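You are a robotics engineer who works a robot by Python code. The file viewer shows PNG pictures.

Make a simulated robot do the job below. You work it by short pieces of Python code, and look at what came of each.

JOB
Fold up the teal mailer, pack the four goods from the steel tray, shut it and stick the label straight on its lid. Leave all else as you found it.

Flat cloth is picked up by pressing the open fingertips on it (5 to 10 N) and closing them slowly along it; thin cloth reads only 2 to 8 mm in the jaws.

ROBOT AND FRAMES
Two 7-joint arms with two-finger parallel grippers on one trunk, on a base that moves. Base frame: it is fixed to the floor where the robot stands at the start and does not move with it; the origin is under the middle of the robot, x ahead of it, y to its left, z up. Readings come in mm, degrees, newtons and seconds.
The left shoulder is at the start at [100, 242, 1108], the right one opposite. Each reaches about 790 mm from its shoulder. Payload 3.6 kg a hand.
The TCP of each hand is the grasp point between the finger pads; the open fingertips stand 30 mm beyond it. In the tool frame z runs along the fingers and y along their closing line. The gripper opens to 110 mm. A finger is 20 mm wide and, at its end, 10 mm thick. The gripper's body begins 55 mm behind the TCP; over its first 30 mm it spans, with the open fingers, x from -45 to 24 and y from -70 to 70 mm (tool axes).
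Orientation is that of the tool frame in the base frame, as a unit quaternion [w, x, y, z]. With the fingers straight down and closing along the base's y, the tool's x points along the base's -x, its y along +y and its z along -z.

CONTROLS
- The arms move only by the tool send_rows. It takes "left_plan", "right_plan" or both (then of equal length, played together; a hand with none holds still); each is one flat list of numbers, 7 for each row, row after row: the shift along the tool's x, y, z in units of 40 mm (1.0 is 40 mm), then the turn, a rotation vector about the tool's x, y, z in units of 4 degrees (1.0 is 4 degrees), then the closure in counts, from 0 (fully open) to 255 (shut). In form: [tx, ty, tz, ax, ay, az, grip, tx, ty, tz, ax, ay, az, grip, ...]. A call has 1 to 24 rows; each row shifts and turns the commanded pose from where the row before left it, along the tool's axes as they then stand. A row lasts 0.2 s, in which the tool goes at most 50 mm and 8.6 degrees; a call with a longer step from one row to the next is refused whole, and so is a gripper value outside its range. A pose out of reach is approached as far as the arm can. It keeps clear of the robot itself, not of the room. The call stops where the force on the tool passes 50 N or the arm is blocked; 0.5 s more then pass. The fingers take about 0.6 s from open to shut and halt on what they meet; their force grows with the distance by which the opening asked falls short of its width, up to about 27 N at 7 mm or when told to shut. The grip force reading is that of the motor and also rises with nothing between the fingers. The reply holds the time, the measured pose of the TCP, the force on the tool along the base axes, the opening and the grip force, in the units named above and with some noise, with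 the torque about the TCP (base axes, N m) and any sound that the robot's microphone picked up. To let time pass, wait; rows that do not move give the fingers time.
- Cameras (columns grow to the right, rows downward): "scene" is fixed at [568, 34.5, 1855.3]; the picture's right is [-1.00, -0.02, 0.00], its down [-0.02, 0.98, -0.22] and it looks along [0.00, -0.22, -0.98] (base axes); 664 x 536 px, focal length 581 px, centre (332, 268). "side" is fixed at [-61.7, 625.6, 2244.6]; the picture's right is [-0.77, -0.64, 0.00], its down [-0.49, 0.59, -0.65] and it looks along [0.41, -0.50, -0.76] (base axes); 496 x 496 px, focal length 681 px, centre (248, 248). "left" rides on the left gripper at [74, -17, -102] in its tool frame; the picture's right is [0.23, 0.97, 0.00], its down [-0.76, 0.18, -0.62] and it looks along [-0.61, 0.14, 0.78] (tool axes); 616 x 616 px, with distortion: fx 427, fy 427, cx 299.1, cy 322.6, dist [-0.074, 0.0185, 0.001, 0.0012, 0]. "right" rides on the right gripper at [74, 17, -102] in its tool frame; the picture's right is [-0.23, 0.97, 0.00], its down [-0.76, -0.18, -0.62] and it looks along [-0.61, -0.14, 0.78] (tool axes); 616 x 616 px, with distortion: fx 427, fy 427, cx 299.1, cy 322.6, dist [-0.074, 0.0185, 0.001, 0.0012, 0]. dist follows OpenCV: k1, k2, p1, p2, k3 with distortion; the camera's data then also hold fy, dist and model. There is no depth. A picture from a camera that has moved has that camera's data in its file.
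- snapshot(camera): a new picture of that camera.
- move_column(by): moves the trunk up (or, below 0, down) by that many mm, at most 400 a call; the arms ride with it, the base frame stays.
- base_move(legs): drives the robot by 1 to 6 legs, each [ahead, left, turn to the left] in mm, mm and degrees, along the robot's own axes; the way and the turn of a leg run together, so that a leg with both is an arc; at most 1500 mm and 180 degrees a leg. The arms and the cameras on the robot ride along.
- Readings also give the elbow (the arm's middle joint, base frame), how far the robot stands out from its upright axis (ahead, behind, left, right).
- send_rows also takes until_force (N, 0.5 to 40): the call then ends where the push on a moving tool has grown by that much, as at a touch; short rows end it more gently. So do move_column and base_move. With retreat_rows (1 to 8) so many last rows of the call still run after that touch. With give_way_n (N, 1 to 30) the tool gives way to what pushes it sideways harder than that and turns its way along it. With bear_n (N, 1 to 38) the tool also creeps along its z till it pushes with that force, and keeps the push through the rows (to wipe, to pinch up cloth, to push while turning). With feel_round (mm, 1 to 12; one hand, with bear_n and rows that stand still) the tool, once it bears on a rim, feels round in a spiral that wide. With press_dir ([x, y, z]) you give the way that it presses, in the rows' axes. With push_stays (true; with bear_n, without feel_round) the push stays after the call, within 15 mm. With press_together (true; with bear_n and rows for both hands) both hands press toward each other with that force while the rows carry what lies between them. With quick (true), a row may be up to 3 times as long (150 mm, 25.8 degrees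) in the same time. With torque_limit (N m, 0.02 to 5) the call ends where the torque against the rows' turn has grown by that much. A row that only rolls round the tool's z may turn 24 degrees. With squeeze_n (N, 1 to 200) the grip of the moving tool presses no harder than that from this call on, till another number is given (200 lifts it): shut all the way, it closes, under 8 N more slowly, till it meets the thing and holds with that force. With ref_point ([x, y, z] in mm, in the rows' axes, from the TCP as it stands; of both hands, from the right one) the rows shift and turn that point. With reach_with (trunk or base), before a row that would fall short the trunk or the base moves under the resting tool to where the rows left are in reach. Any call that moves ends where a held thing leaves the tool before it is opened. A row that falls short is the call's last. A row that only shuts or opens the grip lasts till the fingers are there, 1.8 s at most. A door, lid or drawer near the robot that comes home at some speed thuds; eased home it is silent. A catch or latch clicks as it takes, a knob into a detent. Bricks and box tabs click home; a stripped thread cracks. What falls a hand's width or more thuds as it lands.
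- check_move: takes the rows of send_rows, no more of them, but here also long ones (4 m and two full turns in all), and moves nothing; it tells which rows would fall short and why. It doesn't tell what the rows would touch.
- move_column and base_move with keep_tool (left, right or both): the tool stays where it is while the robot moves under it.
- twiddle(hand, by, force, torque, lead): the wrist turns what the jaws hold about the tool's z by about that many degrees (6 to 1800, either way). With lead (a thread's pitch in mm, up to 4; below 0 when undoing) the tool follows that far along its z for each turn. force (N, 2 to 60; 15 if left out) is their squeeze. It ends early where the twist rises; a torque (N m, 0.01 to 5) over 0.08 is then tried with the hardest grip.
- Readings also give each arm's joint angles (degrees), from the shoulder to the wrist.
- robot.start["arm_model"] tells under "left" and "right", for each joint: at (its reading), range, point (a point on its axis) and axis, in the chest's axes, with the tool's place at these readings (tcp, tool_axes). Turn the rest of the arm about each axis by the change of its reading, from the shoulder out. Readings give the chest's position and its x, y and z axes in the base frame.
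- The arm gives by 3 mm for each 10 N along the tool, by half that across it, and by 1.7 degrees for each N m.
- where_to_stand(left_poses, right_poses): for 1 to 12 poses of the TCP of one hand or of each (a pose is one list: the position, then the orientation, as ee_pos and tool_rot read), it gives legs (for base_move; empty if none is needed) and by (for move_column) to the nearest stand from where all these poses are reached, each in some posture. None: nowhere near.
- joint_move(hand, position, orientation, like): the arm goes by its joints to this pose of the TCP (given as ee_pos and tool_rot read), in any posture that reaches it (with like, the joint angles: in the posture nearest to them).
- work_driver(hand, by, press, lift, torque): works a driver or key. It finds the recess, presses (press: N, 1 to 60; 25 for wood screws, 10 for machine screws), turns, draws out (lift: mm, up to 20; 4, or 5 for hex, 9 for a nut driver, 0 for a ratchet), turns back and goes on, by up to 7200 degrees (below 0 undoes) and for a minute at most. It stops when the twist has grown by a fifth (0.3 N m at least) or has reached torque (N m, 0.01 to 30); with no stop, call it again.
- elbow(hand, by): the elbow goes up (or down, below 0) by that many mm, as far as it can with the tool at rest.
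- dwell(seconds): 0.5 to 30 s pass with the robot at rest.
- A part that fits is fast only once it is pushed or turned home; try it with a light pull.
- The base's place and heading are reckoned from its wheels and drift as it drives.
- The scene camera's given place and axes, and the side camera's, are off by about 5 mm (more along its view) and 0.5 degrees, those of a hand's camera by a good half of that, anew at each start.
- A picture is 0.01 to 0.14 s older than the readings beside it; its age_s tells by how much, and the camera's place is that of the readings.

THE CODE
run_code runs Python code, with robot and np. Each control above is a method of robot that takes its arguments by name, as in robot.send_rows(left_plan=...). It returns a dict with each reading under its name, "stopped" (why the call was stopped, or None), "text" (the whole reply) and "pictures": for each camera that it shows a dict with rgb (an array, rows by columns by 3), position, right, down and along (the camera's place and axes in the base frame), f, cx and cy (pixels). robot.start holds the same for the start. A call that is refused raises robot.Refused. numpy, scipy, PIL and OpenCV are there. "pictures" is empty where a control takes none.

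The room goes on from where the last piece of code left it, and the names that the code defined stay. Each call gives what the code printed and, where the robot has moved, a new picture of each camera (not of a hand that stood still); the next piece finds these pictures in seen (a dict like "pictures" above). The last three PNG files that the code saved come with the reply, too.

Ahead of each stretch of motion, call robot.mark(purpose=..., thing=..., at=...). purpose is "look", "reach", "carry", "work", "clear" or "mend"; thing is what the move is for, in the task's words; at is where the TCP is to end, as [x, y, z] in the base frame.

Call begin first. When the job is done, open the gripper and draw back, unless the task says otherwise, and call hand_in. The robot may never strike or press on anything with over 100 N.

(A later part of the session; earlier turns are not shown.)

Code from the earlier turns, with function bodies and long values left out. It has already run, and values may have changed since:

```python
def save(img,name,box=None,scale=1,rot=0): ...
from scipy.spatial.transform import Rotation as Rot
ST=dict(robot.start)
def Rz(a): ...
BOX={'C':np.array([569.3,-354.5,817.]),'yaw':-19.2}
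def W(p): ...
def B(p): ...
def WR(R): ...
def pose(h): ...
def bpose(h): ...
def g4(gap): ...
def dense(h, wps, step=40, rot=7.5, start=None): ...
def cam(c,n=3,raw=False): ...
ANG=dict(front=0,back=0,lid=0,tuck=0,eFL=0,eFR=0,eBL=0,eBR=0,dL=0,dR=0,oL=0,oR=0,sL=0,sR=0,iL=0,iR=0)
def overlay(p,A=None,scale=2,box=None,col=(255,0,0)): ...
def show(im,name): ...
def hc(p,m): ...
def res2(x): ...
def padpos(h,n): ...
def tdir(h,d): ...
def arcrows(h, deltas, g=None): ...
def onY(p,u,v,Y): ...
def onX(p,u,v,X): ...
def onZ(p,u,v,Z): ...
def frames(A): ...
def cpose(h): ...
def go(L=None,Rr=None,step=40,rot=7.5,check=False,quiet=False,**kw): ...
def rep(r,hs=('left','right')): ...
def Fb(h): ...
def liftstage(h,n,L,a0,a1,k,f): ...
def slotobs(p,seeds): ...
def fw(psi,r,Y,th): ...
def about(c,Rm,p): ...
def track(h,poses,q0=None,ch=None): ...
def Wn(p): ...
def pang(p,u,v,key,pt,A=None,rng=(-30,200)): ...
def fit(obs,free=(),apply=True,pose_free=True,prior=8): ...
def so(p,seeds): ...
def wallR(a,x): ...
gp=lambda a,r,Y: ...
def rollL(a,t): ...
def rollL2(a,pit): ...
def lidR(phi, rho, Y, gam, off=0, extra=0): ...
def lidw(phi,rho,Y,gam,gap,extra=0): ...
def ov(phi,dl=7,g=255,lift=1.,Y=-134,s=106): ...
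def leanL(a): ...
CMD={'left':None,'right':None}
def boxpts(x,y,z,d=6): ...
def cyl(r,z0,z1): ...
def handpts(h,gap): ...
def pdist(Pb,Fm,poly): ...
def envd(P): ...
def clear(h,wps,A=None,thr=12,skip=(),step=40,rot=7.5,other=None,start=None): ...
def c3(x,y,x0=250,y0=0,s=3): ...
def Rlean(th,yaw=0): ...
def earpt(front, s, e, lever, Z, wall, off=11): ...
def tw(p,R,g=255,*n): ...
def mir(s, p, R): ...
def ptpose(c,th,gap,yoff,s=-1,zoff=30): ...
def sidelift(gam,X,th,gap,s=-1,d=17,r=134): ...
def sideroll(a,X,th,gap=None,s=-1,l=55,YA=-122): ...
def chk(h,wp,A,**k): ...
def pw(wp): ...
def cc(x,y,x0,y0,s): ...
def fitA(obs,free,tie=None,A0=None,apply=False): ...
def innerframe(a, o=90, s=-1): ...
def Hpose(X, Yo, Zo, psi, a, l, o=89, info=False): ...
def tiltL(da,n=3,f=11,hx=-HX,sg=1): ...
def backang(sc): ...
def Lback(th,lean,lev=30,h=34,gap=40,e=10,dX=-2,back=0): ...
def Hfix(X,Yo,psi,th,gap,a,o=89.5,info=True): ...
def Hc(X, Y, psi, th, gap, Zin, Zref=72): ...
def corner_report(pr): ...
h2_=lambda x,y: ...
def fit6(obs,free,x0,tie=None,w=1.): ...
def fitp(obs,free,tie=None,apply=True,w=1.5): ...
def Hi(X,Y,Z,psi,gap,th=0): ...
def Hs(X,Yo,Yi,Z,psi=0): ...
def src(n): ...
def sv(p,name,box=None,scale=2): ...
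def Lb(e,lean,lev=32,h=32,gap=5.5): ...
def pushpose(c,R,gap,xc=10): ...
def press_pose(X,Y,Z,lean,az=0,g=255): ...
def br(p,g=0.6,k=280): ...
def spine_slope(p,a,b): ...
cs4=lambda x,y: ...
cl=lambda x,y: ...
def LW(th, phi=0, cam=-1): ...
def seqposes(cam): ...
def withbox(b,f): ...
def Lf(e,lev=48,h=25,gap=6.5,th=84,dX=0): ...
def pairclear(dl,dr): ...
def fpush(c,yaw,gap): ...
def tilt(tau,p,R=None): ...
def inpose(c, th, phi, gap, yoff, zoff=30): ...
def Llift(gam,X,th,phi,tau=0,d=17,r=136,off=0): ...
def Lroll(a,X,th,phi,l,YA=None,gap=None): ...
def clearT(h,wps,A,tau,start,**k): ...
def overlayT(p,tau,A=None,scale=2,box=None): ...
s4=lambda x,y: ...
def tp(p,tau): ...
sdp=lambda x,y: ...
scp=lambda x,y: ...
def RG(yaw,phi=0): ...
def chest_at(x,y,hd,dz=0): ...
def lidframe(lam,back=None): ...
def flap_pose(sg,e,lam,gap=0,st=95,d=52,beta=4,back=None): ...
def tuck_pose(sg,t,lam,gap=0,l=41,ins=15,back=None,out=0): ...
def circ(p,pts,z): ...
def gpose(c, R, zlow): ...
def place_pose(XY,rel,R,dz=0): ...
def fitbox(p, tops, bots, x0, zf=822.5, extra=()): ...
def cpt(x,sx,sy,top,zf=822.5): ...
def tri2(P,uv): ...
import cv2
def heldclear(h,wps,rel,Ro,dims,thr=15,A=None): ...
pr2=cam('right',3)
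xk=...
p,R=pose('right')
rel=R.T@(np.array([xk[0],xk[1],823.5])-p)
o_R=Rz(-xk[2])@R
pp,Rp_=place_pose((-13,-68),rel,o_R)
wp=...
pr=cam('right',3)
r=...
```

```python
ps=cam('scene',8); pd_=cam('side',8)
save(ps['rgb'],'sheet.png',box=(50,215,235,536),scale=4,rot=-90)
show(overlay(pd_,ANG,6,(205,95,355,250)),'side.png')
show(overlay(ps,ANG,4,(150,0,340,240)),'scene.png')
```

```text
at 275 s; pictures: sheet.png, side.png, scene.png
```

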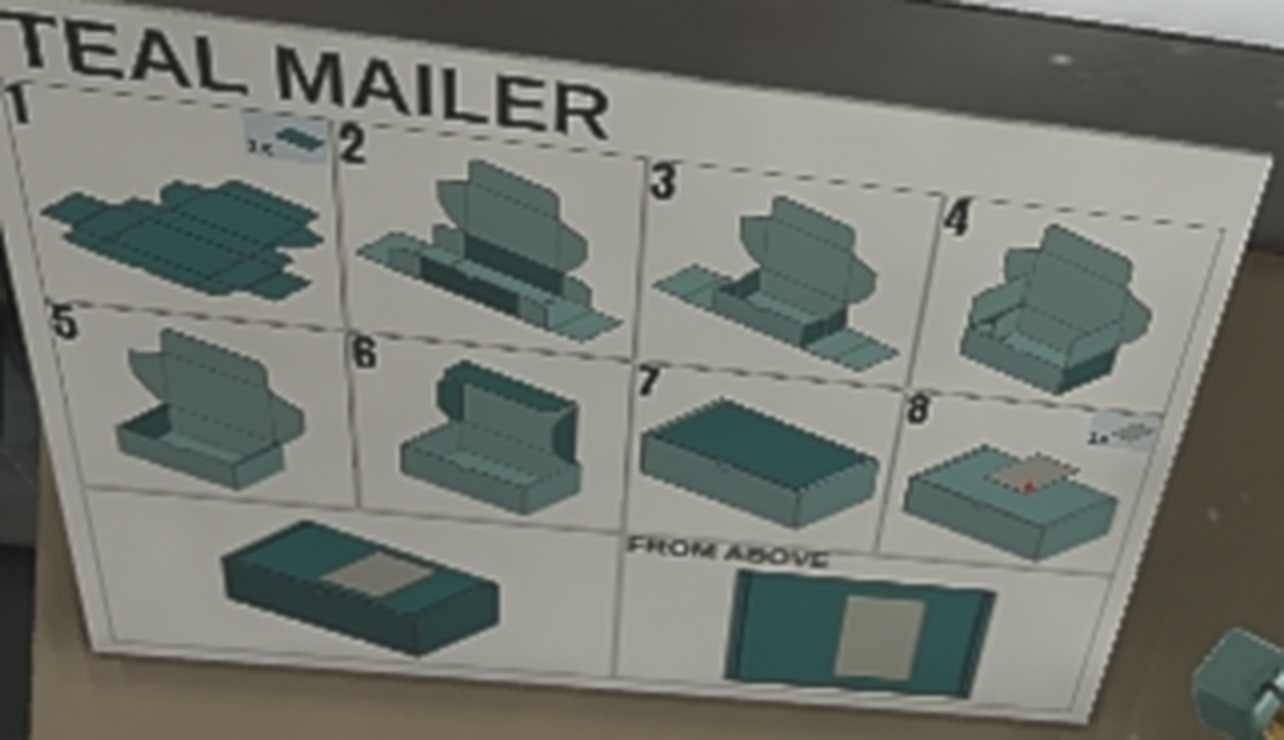

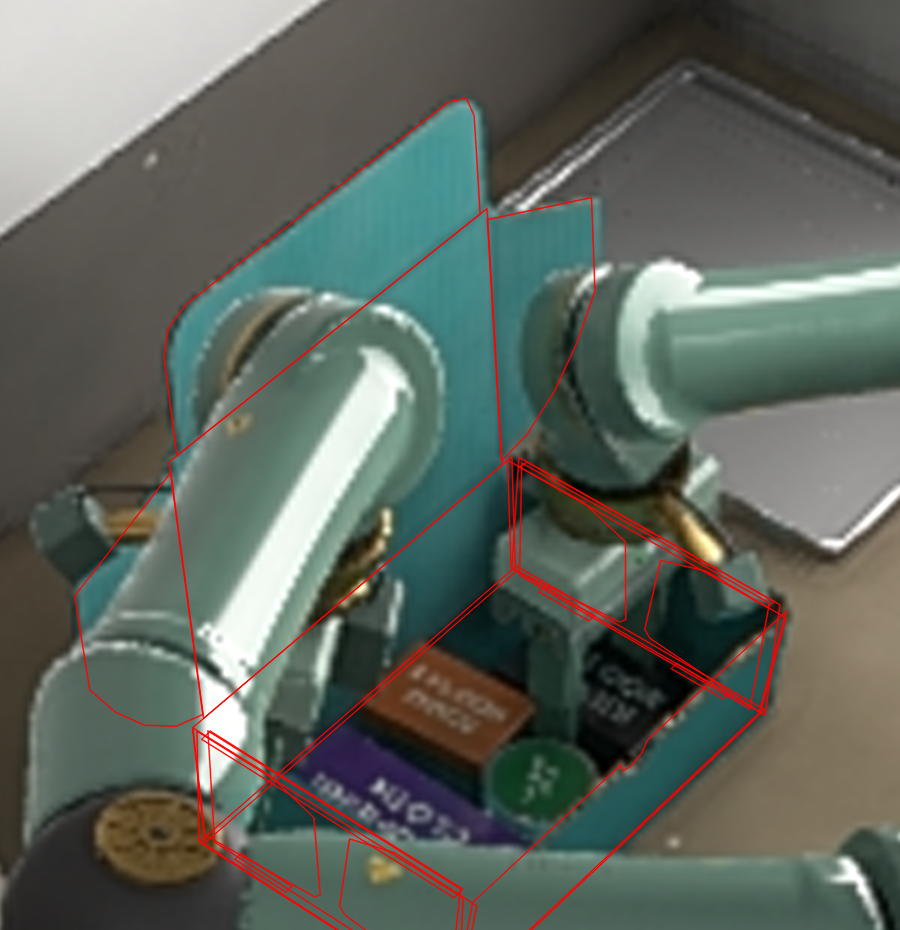

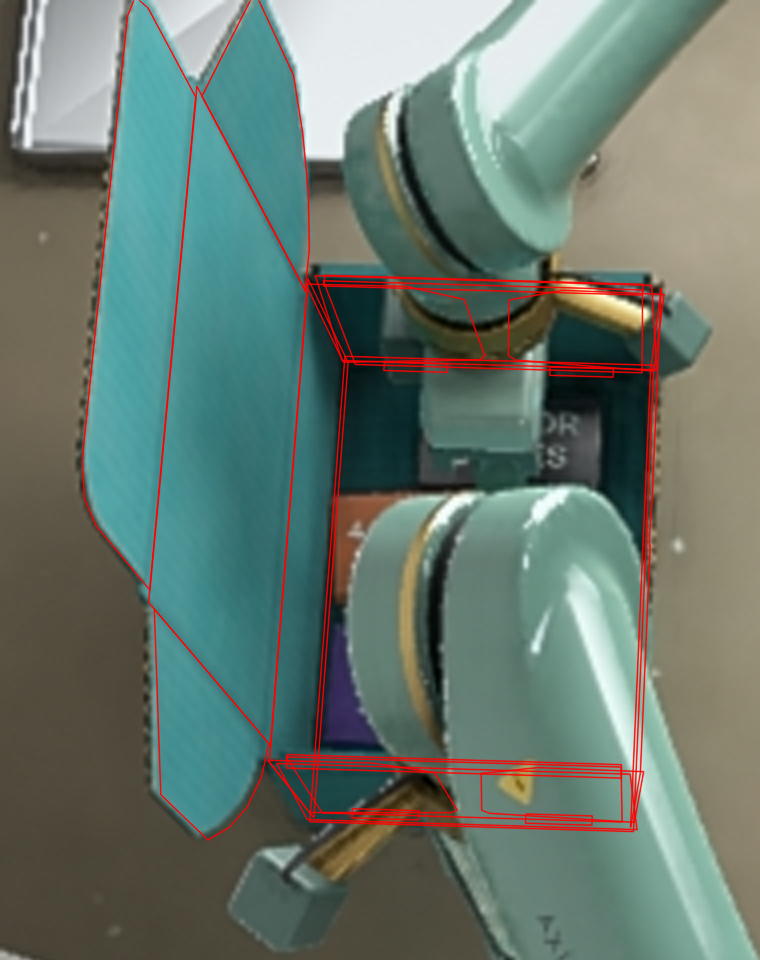

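```python
lam0=ANG['back']+ANG['lid']-90; print(lam0)
def bwp(w): return (W(w[0]),WR(w[1]))+tuple(w[2:])
p,R=pose('right'); pb,Rb=bpose('right')
hR=flap_pose(-1,8,lam0,24,st=152); hL=flap_pose(1,0,lam0,24,st=152)
print(hR[0],hL[0],bpose('left')[0])
from scipy.spatial.transform import Slerp
def mid(R0,R1,t): return R0@Rot.from_rotvec(Rot.from_matrix(R0.T@R1).as_rotvec()*t).as_matrix()
wR1=[(p,R,g4(53.5),2),(p+[0,0,35],R,g4(53.5)),(p+[0,0,85],R,g4(53.5))]
wR2=[bwp(((0,-100,195),mid(Rb,hR[1],.3),g4(36))),bwp(((40,-140,252),mid(Rb,hR[1],.7),g4(24))),bwp(hR)]
plb,Rlb=bpose('left')
wL2=[bwp(((20,195,258),mid(Rlb,hL[1],.55),g4(24))),bwp(hL)]
clear('right',wR1+wR2,thr=25); clear('left',wL2,thr=25)
seq=lambda sg,e0:[('hover',)+flap_pose(sg,e0,lam0,st=152)[:2],('pinch',)+flap_pose(sg,e0,lam0)[:2]]+[('e%d'%e,)+flap_pose(sg,e,lam0)[:2] for e in (35,65,97)]+[('lam%d'%l,)+flap_pose(sg,97,l)[:2] for l in (15,35,52)]+[('out',)+flap_pose(sg,97,52,st=150)[:2]]
track('right',[(str(i),B(w[0]),Rz(-BOX['yaw'])@w[1]) for i,w in enumerate(wR1[2:]+wR2[:2])]+seq(-1,8))
track('left',[('m',B(wL2[0][0]),Rz(-BOX['yaw'])@wL2[0][1])]+seq(1,0))
```

```text
-6.5
[  95.06 -163.07  255.83] [102.54 163.59 254.98] [-39.53 214.95 224.4 ]
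right 18 rows; near: {'f+:table': (5.6, 2), 'f+:base': (2.6, 2), 'f-:table': (5.8, 1), 'f-:base': (2.8, 1), 'f-:eFR': (6.8, 2), 'f-:eBR': (9.8, 2), 'f-:oR': (9.2, 2), 'f-:sR': (4.6, 3), 'f-:iR': (3.3, 3), 'body:eFR': (17.0, 1), 'body:eBR': (23.8, 2), 'body:oR': (14.7, 2), 'body:sR': (12.4, 2), 'body:iR': (13.8, 1), 'f-:dR': (17.3, 16), 'f+:dR': (24.9, 18)}
left 9 rows; near: {'f+:dL': (23.3, 8), 'f-:dL': (24.9, 9)}
0 jump 17 m38 [  69   18  -69   91  108 -126  110] elbow [ 536. -745. 1091.]
1 jump 20 m30 [  77   24  -65   94  123 -133   89] elbow [ 543. -774. 1133.]
2 jump 35 m19 [  82   24  -60   82  135 -144   53] elbow [ 550. -777. 1165.]
hover jump 40 m21 [  87   18  -60   60  131 -143   12] elbow [ 564. -747. 1187.]
pinch jump 10 m25 [  79   18  -56   63  121 -139    9] elbow [ 555. -749. 1144.]
e35 jump 31 m30 [  80   23  -62   74  124 -134   40] elbow [ 549. -772. 1148.]
e65 jump 32 m37 [  84   24  -71   80  124 -127   73] elbow [ 551. -776. 1166.]
e97 jump 33 m39 [  88   21  -78   79  125 -123  107] elbow [ 560. -756. 1183.]
lam15 jump 30 m34 [  80   30  -78  110   97 -115  120] elbow [ 534. -805. 1147.]
lam35 jump 31 m30 [  70   33  -85  126   66 -115  132] elbow [ 509. -820. 1102.]
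lam52 jump 30 m30 [  63   33  -97  127   35 -115  141] elbow [ 490. -820. 1068.]
out jump 16 m28 [  57   33  -90  137   42 -132  144] elbow [ 472. -818. 1044.]
m jump 23 m27 [ 114   36 -106   92  137 -104  -31] elbow [ 528.  -26. 1294.]
hover jump 35 m20 [ 104   20  -98   56  143 -114  -16] elbow [ 569. -109. 1260.]
pinch jump 8 m26 [ 100   22 -100   60  137 -105  -19] elbow [ 569. -101. 1235.]
e35 jump 37 m26 [ 108   25 -111   75  137  -93   18] elbow [ 560.  -81. 1268.]
e65 jump 31 m25 [ 114   22 -120   81  139  -85   50] elbow [ 558.  -95. 1298.]
e97 jump 31 m20 [ 118   15 -126   80  143  -81   82] elbow [ 561. -132. 1318.]
lam15 jump 43 m21 [ 120   23 -125  110  100  -68  115] elbow [ 549.  -91. 1323.]
lam35 jump 35 m21 [ 109   24 -125  126   66  -87  150] elbow [ 561.  -84. 1267.]
lam52 jump 33 m19 [  75   31 -109  127   41 -116  152] elbow [ 528.  -52. 1109.]
out jump 17 m21 [  62   33  -96  138   46 -134  151] elbow [ 497.  -45. 1062.]
at 275 s; pictures: none, as the robot has not moved
```

```python
robot.mark(purpose='clear',thing='black box of floor spikes',at=[float(v) for v in wR1[-1][0]])
r=go(Rr=wR1,quiet=True); print(r['stopped'],ST['right_force'])
pin=cam('right',3)
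print(pairclear(dense('left',wL2),dense('right',wR2)))
go(L=wL2,Rr=wR2,check=True)
if not r['stopped']:
    robot.mark(purpose='reach',thing="dust flaps of the mailer's lid",at=[float(v) for v in W(flap_pose(-1,8,lam0)[0])])
    r=go(L=wL2,Rr=wR2)
print(ST['right_elbow'])
pl=cam('left',3); pr=cam('right',3)
show(overlay(pl,ANG,1.7),'pl.png'); show(overlay(pr,ANG,1.7),'pr.png'); save(br(pin),'pin.png',scale=1.3)
```

```text
None [-0.7, -0.3, 0.2]
[161, 167, 175, 184, 192, 197, 204, 210, 217, 221, 225, 229, 234]
13 rows: every row is in reach
t 279.7 stopped: None
left Btcp [103.9 163.6 254. ] tip [100.5 161.5 224.3] z [-0.11 -0.07 -0.99] x [-0.01  1.   -0.07] F [-0.4  0.7 -0.2] M [-0.03 -0.   -0.01] gap 24.7 0.1 q [ 109   19 -108   56  149 -107  -21]
right Btcp [  94.9 -160.8  253.1] tip [  91.6 -158.8  223.3] z [-0.11  0.07 -0.99] x [-0.14 -0.99 -0.05] F [-0.1 -0.4  0.5] M [0.   0.   0.02] gap 24.6 0.1 q [  87   18  -60   59  131 -143   12]
  > stops so far: 1, the hardest at 54 N
[564.1, -744.5, 1185.5]
at 280 s; pictures: scene, right, left, side, pl.png, pr.png, pin.png
```

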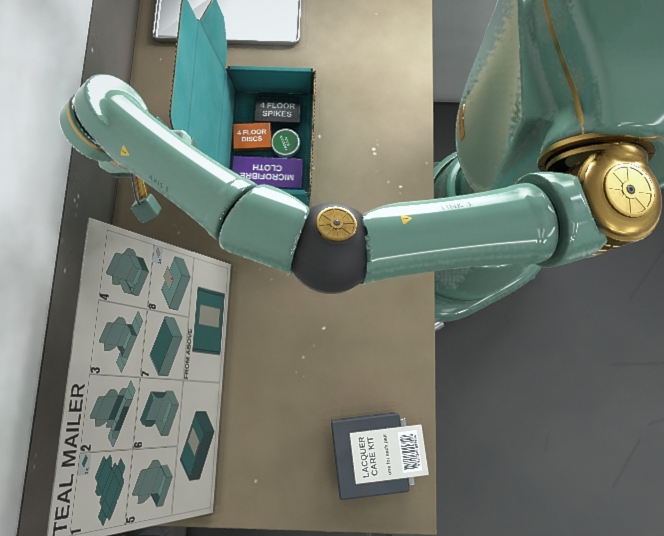

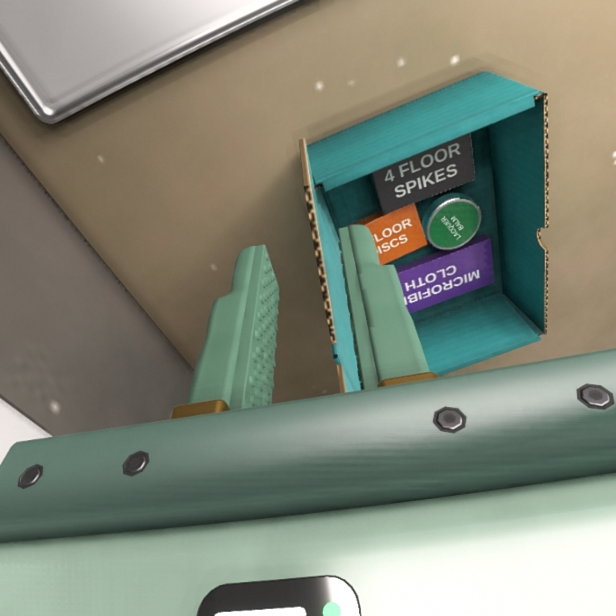

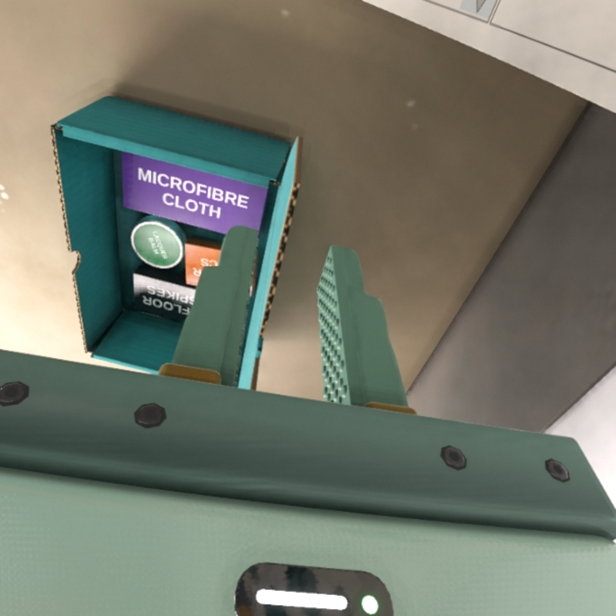

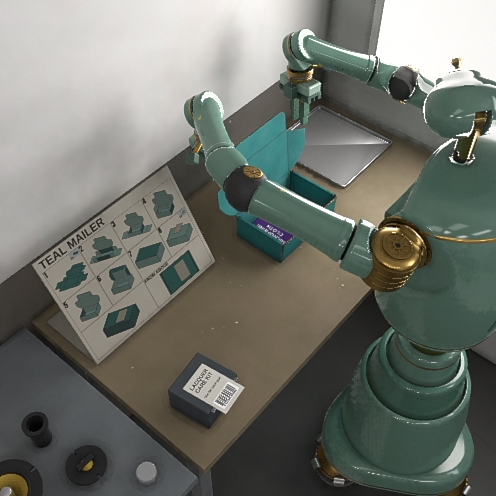

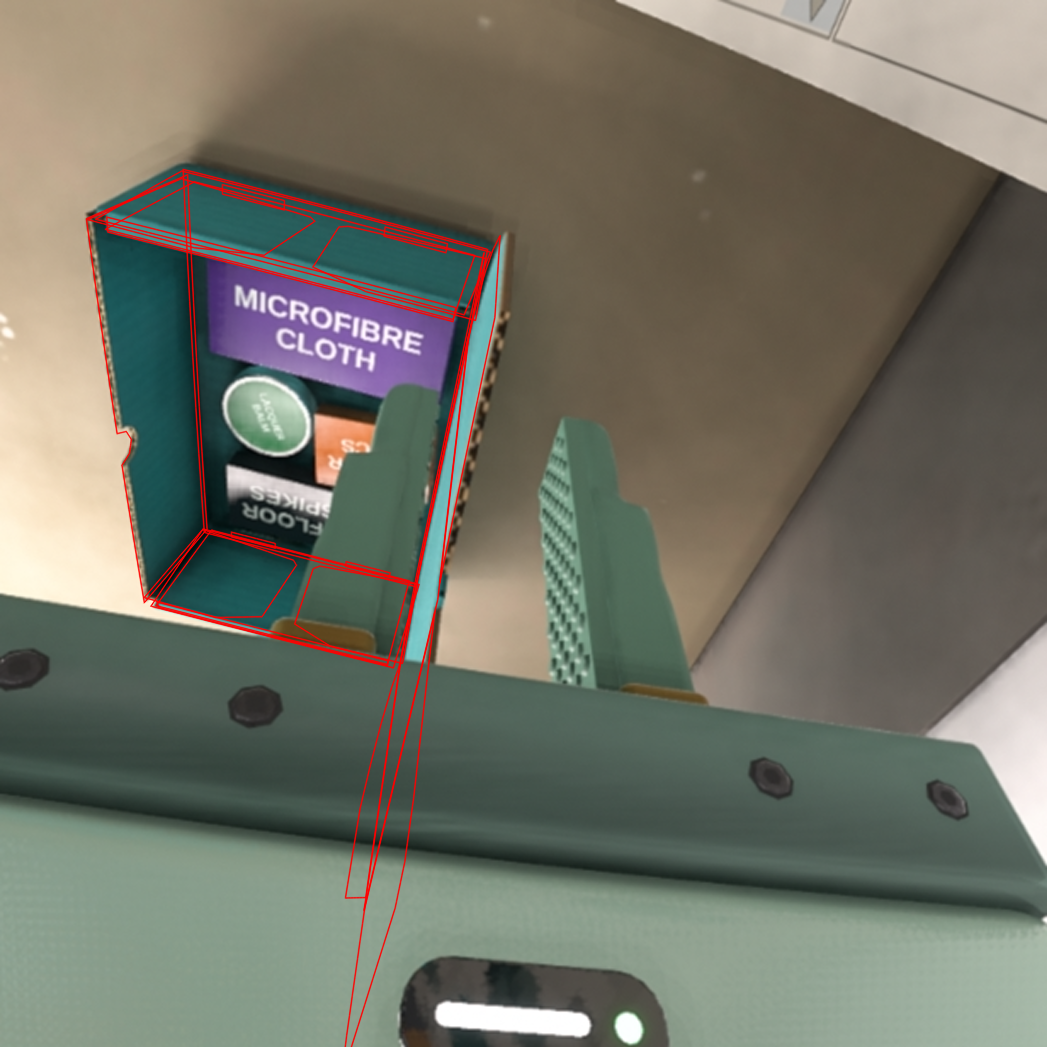

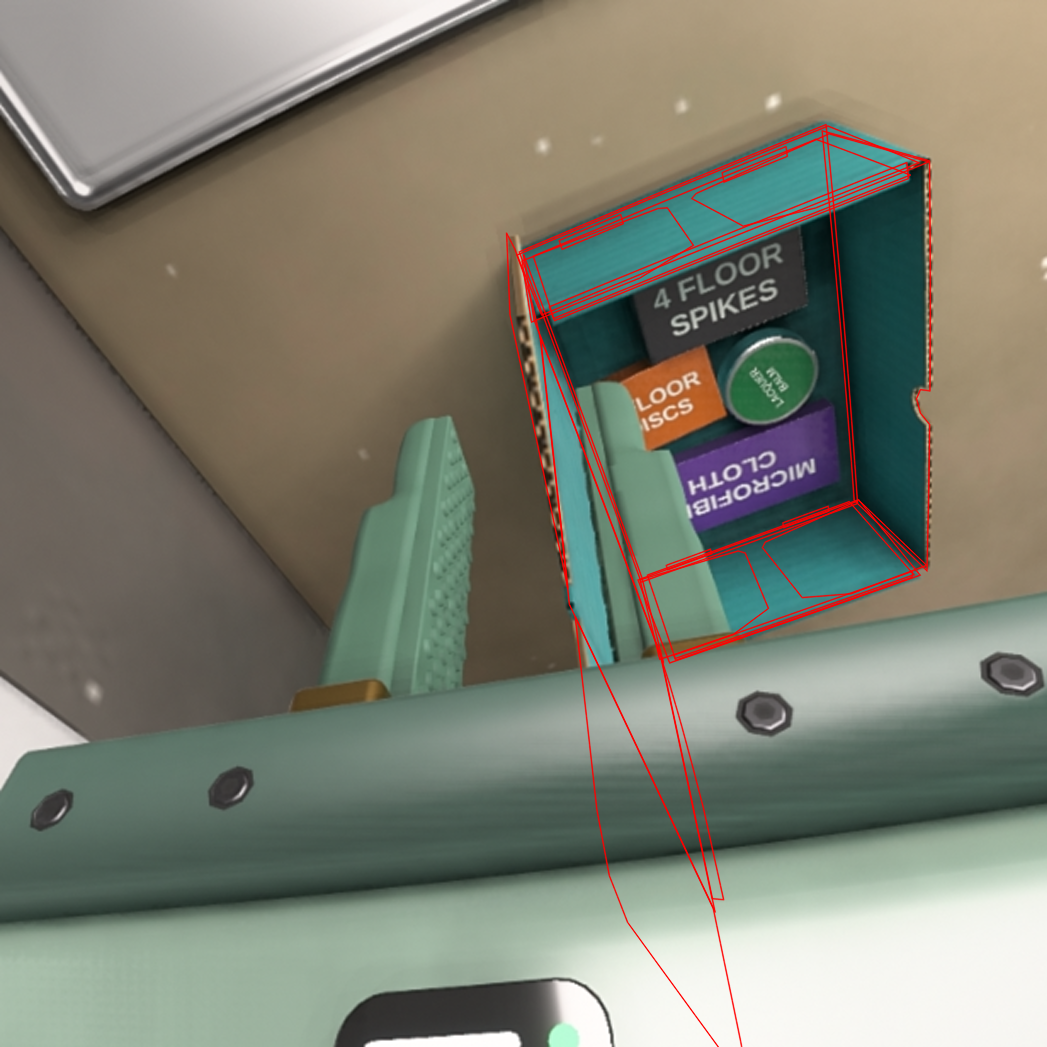

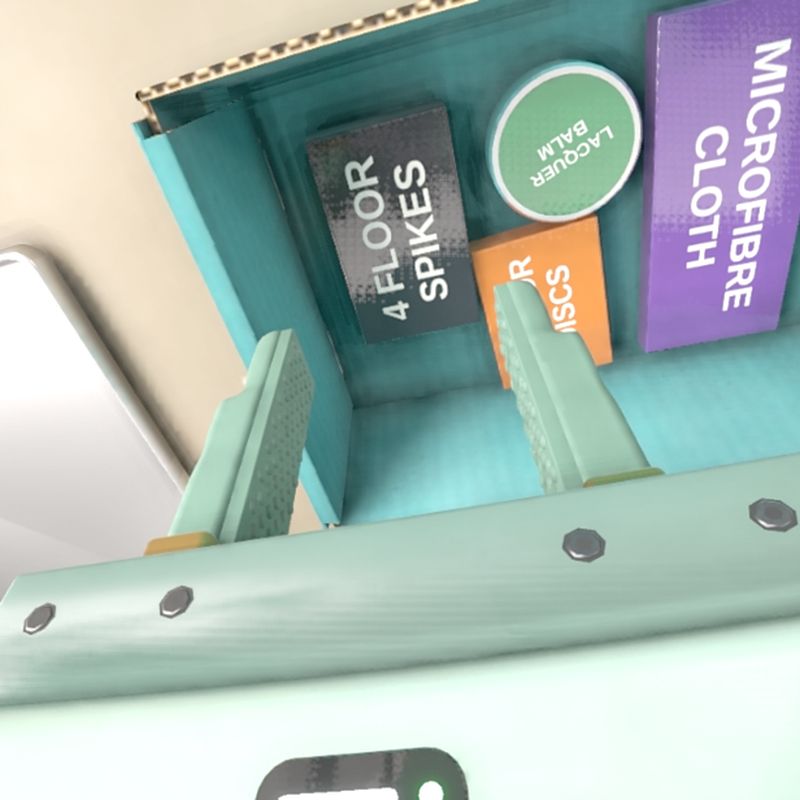

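```python
pl=cam('left',5); pr=cam('right',5)
a=dict(pl,rgb=br(pl)); b=dict(pr,rgb=br(pr))
bl=(215,120,335,400); brr=(270,120,390,400)
im=np.hstack([cv2.resize(a['rgb'][120:400,215:335],None,fx=4,fy=4,interpolation=cv2.INTER_CUBIC),overlay(a,ANG,4,bl)]); show(im,'pl.png')
im=np.hstack([cv2.resize(b['rgb'][120:400,270:390],None,fx=4,fy=4,interpolation=cv2.INTER_CUBIC),overlay(b,ANG,4,brr)]); show(im,'pr.png')
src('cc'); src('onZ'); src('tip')
```

```text
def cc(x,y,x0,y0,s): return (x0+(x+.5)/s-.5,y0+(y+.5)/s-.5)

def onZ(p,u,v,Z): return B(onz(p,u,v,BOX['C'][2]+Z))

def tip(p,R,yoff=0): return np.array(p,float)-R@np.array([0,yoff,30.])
at 280 s; pictures: pl.png, pr.png
```

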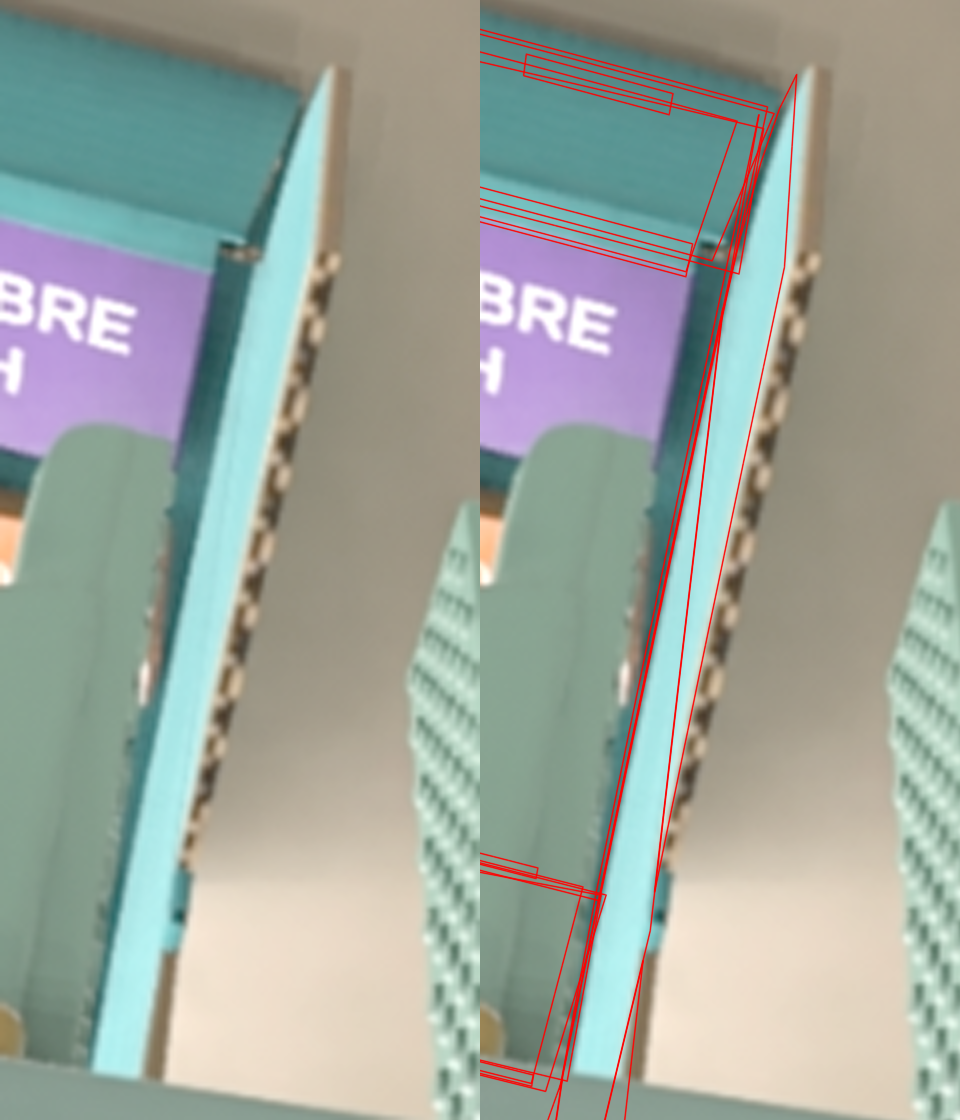

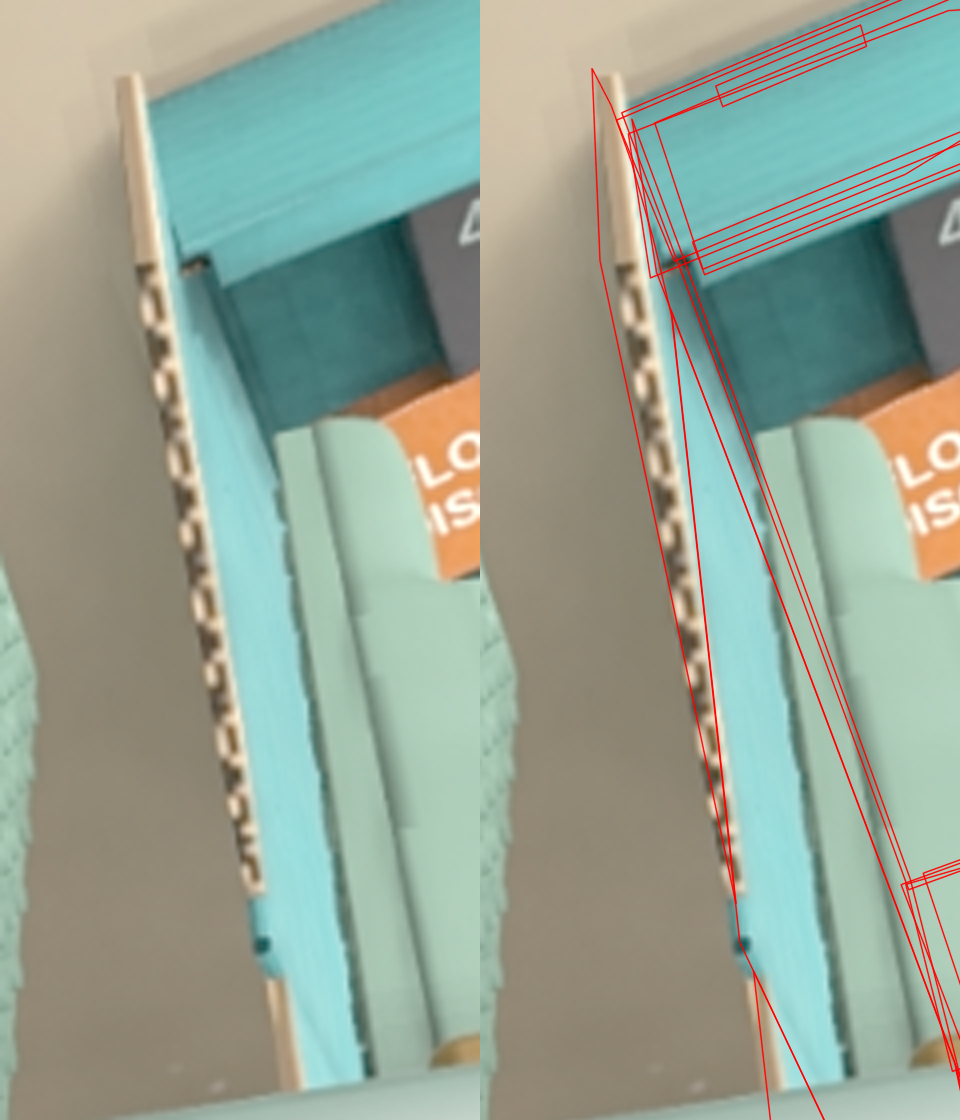

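```python
H,s_,dd_=lidframe(lam0)
for p,x0,pts in ((pl,215,[(337,68,66.5),(325,255,120.5),(186,868,142.5),(180,900,143.5)]),(pr,270,[(129,75,66.5),(149,262,120.5),(256,893,142.5),(260,920,143.5)])):
    for x,y,s in pts:
        Z=(H+s*s_)[2]; q=onZ(p,*cc(x,y,x0,120,4),Z); print(p['name'],s,q.round(1),'off lid plane',round(float((q-H)@dd_),1))
```

```text
left 66.5 [ 90.3 176.3 140.3] off lid plane -0.8
left 120.5 [ 95.8 176.6 193.9] off lid plane -0.2
left 142.5 [ 97.3 112.4 215.8] off lid plane 0.7
left 143.5 [ 97.6 108.2 216.8] off lid plane 0.6
right 66.5 [  77.3 -172.2  140.3] off lid plane 12.1
right 120.5 [  82.5 -172.3  193.9] off lid plane 13.0
right 142.5 [  96.3 -109.6  215.8] off lid plane 1.7
right 143.5 [  97.1 -106.4  216.8] off lid plane 1.1
at 280 s; pictures: none, as the robot has not moved
```

```python
BOX['C']=BOX['C']+[-0.5,1.6,0]; BOX['yaw']-=0.2; ANG['dR']=10; ANG['dL']=-0.5
CMD['left']=CMD['right']=None
fp=lambda sg,e,lam,gap=0,**k: bwp(flap_pose(sg,e,lam,gap,**k))
r=go(L=[fp(1,-0.5,lam0,20,st=122),fp(1,-0.5,lam0,16,st=96)],Rr=[fp(-1,10,lam0,20,st=122),fp(-1,10,lam0,16,st=96)])
for h,sg,e in(('left',1,-.5),('right',-1,10)): print(h,(bpose(h)[0]-flap_pose(sg,e,lam0)[0]).round(1))
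pl=cam('left',3); pr=cam('right',3)
show(overlay(dict(pl,rgb=br(pl)),ANG,2.5,(150,80,450,420)),'pl.png'); show(overlay(dict(pr,rgb=br(pr)),ANG,2.5,(150,80,450,420)),'pr.png')
```

```text
t 280.7 stopped: None
left Btcp [ 95.5 162.5 200.9] tip [ 92.1 160.5 171.2] z [-0.11 -0.07 -0.99] x [-0.    1.   -0.07] F [-0.1  0.5  0.6] M [ 0.02 -0.01  0.01] gap 15.8 0.2 q [ 105   21 -110   61  143  -99  -24]
right Btcp [  84.7 -164.8  202.1] tip [  81.7 -162.8  172.3] z [-0.1   0.07 -0.99] x [-0.18 -0.98 -0.05] F [ 0.1  0.1 -0.1] M [-0.02 -0.01 -0.03] gap 15.5 0.1 q [  80   20  -59   66  123 -137   12]
  > stops so far: 1, the hardest at 54 N
left [-1.  -1.   2.6]
right [-2.  -2.   2.7]
at 281 s; pictures: scene, right, left, side, pl.png, pr.png
```

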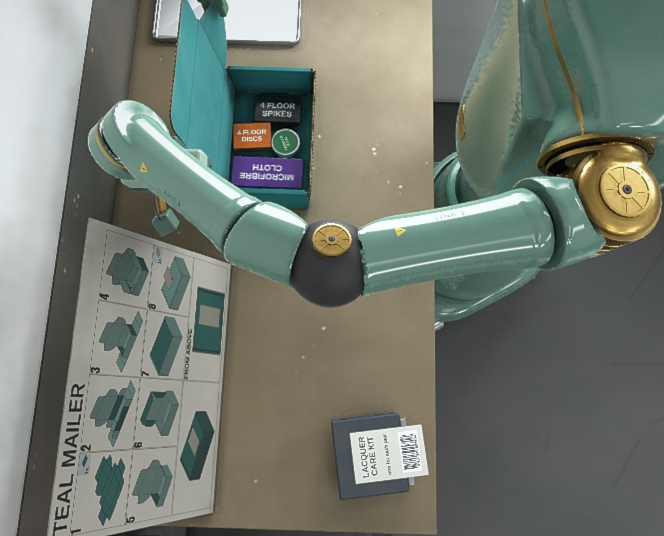

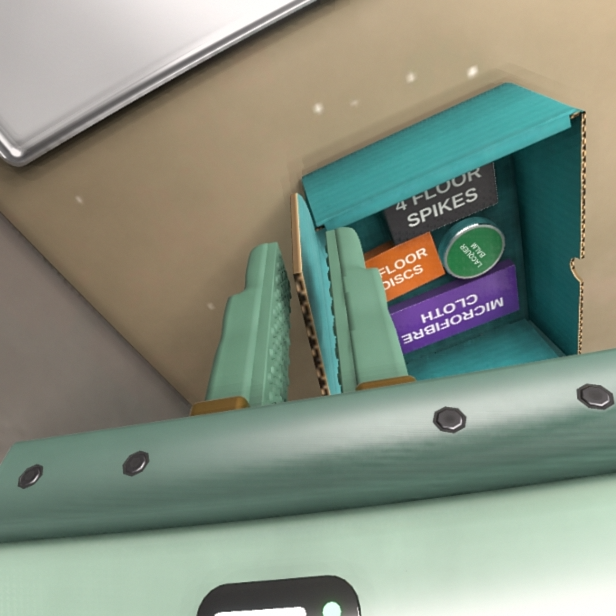

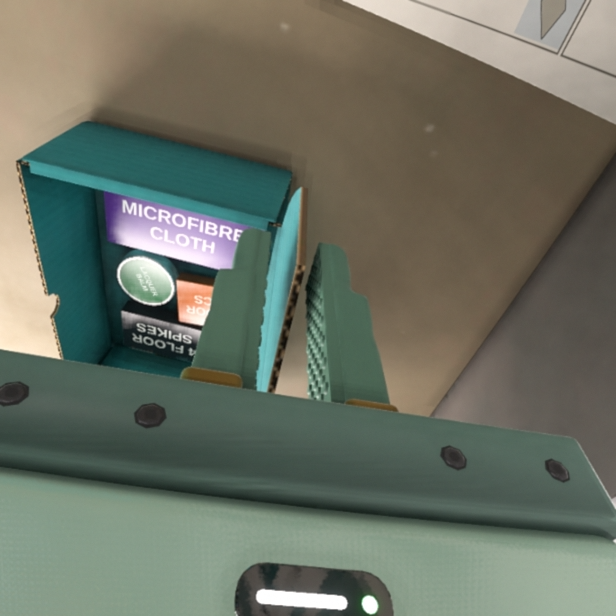

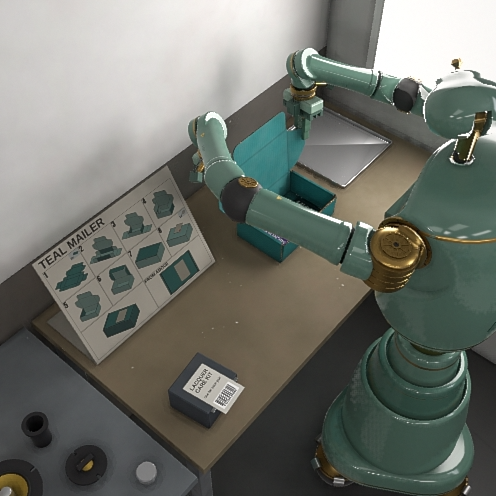

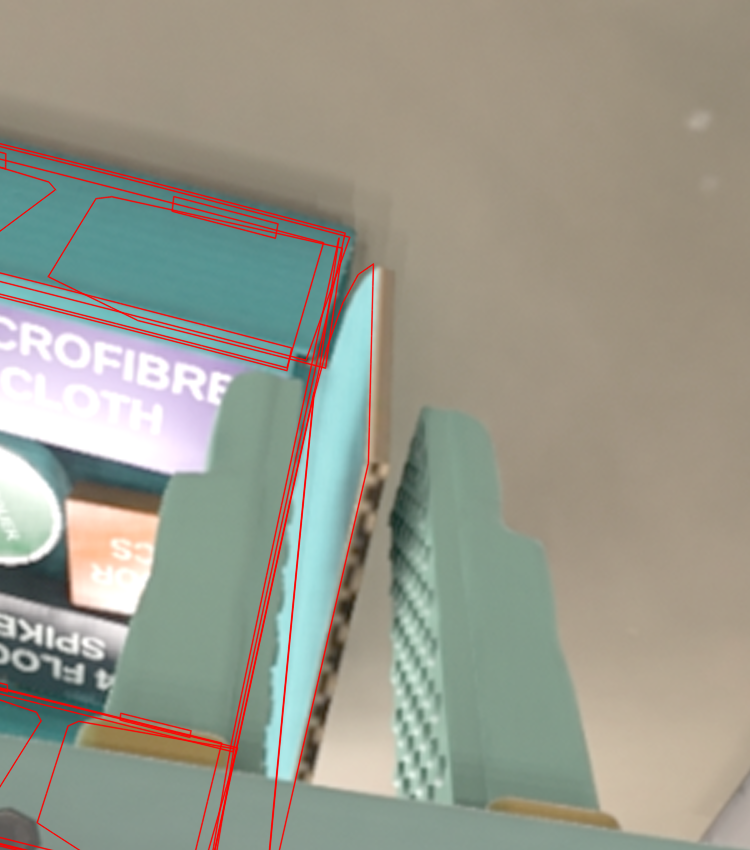

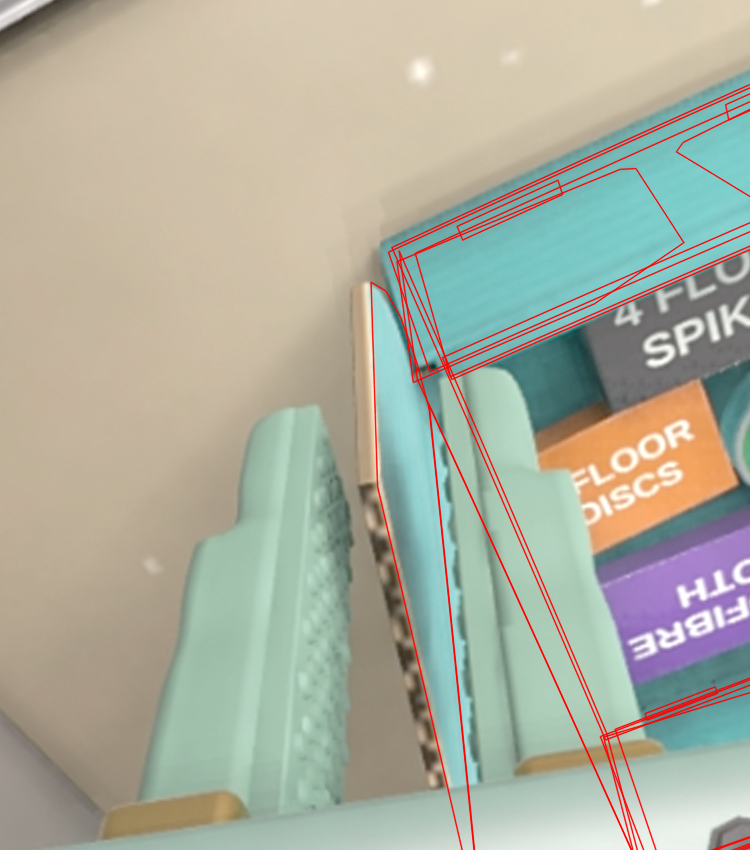

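```python
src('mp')
BOX['C']=BOX['C']+[0.7,0,0]
CMD['left']=CMD['right']=None
r=go(L=[fp(1,-0.5,lam0,9)+(1,),fp(1,-0.5,lam0,0)+(2,)],Rr=[fp(-1,10,lam0,9)+(1,),fp(-1,10,lam0,0)+(2,)])
for h,sg,e in(('left',1,-.5),('right',-1,10)): print(h,(bpose(h)[0]-flap_pose(sg,e,lam0)[0]).round(1))
wl=[fp(1,e,lam0) for e in np.linspace(-.5,97,15)[1:]]; wr=[fp(-1,e,lam0) for e in np.linspace(10,97,15)[1:]]
print(pairclear(dense('left',wl),dense('right',wr)))
go(L=wl+[fp(1,97,l) for l in np.linspace(lam0,51,10)[1:]],Rr=wr+[fp(-1,97,l) for l in np.linspace(lam0,51,10)[1:]],check=True)
```

```text
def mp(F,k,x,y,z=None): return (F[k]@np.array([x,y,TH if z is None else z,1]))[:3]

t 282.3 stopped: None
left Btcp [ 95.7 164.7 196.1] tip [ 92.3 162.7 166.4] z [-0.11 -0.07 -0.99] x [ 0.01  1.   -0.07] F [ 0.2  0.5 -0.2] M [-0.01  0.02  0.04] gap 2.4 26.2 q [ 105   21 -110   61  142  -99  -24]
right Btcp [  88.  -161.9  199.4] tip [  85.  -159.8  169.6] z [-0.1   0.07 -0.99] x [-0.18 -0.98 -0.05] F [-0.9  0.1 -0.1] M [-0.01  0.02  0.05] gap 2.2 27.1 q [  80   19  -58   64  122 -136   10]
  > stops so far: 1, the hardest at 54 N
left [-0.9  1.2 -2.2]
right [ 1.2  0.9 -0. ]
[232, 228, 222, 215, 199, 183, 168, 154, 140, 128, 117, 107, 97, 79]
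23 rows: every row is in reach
at 282 s; pictures: scene, right, left, side
```

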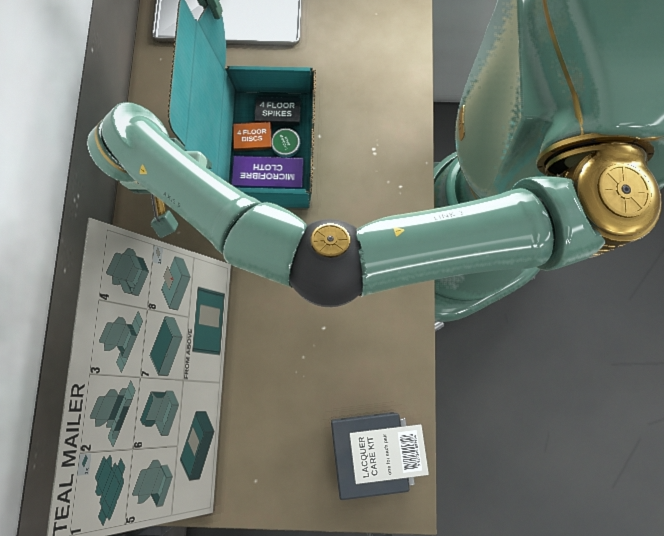

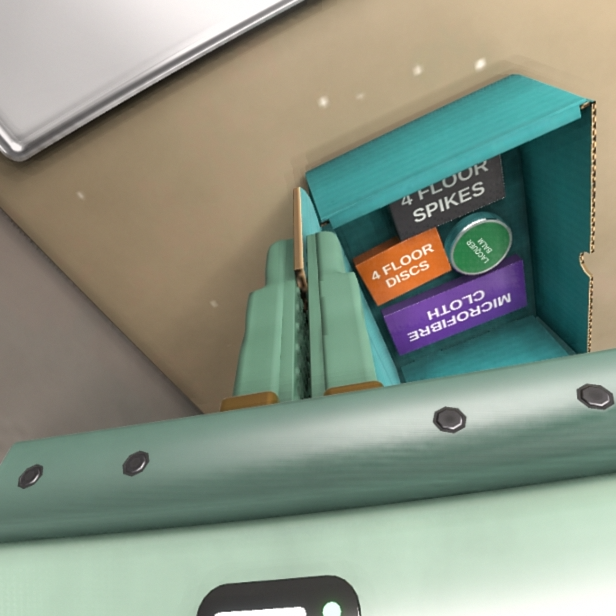

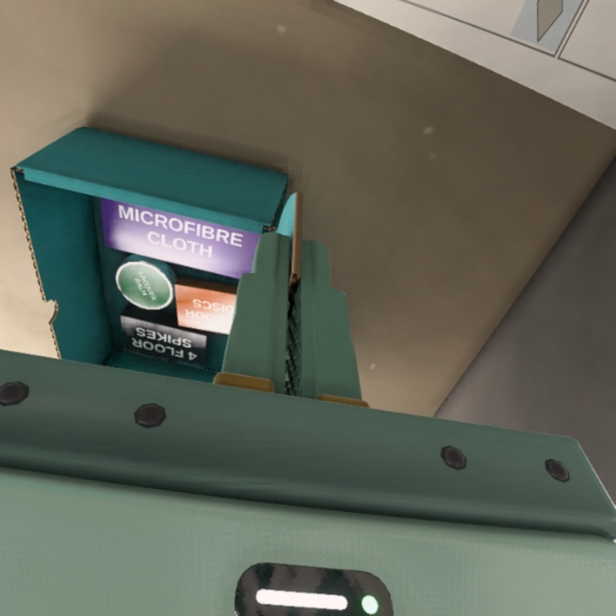

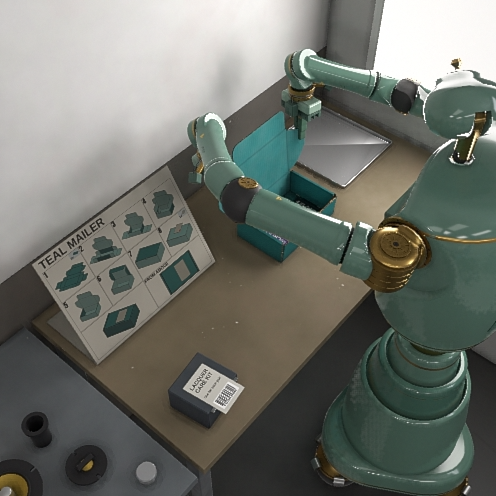

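```python
robot.mark(purpose='work',thing="dust flaps of the mailer's lid",at=[float(v) for v in wr[-1][0]])
r=go(L=wl[:8],Rr=wr[:8])
f=max(np.linalg.norm(ST[h+'_force']) for h in('left','right'))
if not r['stopped'] and f<9:
    r=go(L=wl[8:],Rr=wr[8:])
    for h,sg in(('left',1),('right',-1)): print(h,(bpose(h)[0]-flap_pose(sg,97,lam0)[0]).round(1))
A=dict(ANG,dL=97,dR=97)
pl=cam('left',3); pr=cam('right',3); ps=cam('scene',3)
show(overlay(dict(pl,rgb=br(pl)),A,1.6),'pl.png'); show(overlay(dict(pr,rgb=br(pr)),A,1.6),'pr.png')
```

```text
t 284.4 stopped: None
left Btcp [ 51.  141.6 202.7] tip [ 49.4 140.5 172.8] z [-0.06 -0.04 -1.  ] x [-0.82  0.57  0.02] F [-0.   0.1 -1. ] M [ 0.01  0.05 -0.07] gap 2.4 27.2 q [ 115   23 -121   80  140  -85   37]
right Btcp [  52.4 -135.2  202.6] tip [  50.9 -134.   172.7] z [-0.05  0.04 -1.  ] x [-0.86 -0.5   0.02] F [-0.2  0.6 -0.4] M [0.08 0.01 0.14] gap 2.2 27.3 q [  86   25  -73   80  125 -124   66]
  > stops so far: 1, the hardest at 54 N
t 285.9 stopped: None
left Btcp [ 41.1 104.5 203.5] tip [ 39.7 104.9 173.5] z [-0.05  0.01 -1.  ] x [-0.99 -0.12  0.05] F [-0.5  2.6 -1.6] M [0.03 0.12 0.01] gap 2.4 26.9 q [ 115   18 -120   80  139  -86   85]
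right Btcp [  44.7 -100.7  204.1] tip [  43.3 -101.   174.1] z [-0.04 -0.01 -1.  ] x [-0.99  0.13  0.04] F [-0.4 -1.1  1.3] M [ 0.05 -0.07  0.01] gap 2.2 27.1 q [  90   20  -82   78  125 -119  105]
  > stops so far: 1, the hardest at 54 N
left [-1.7  1.6 -0.9]
right [ 1.9  2.2 -0.3]
at 286 s; pictures: scene, right, left, side, pl.png, pr.png
```

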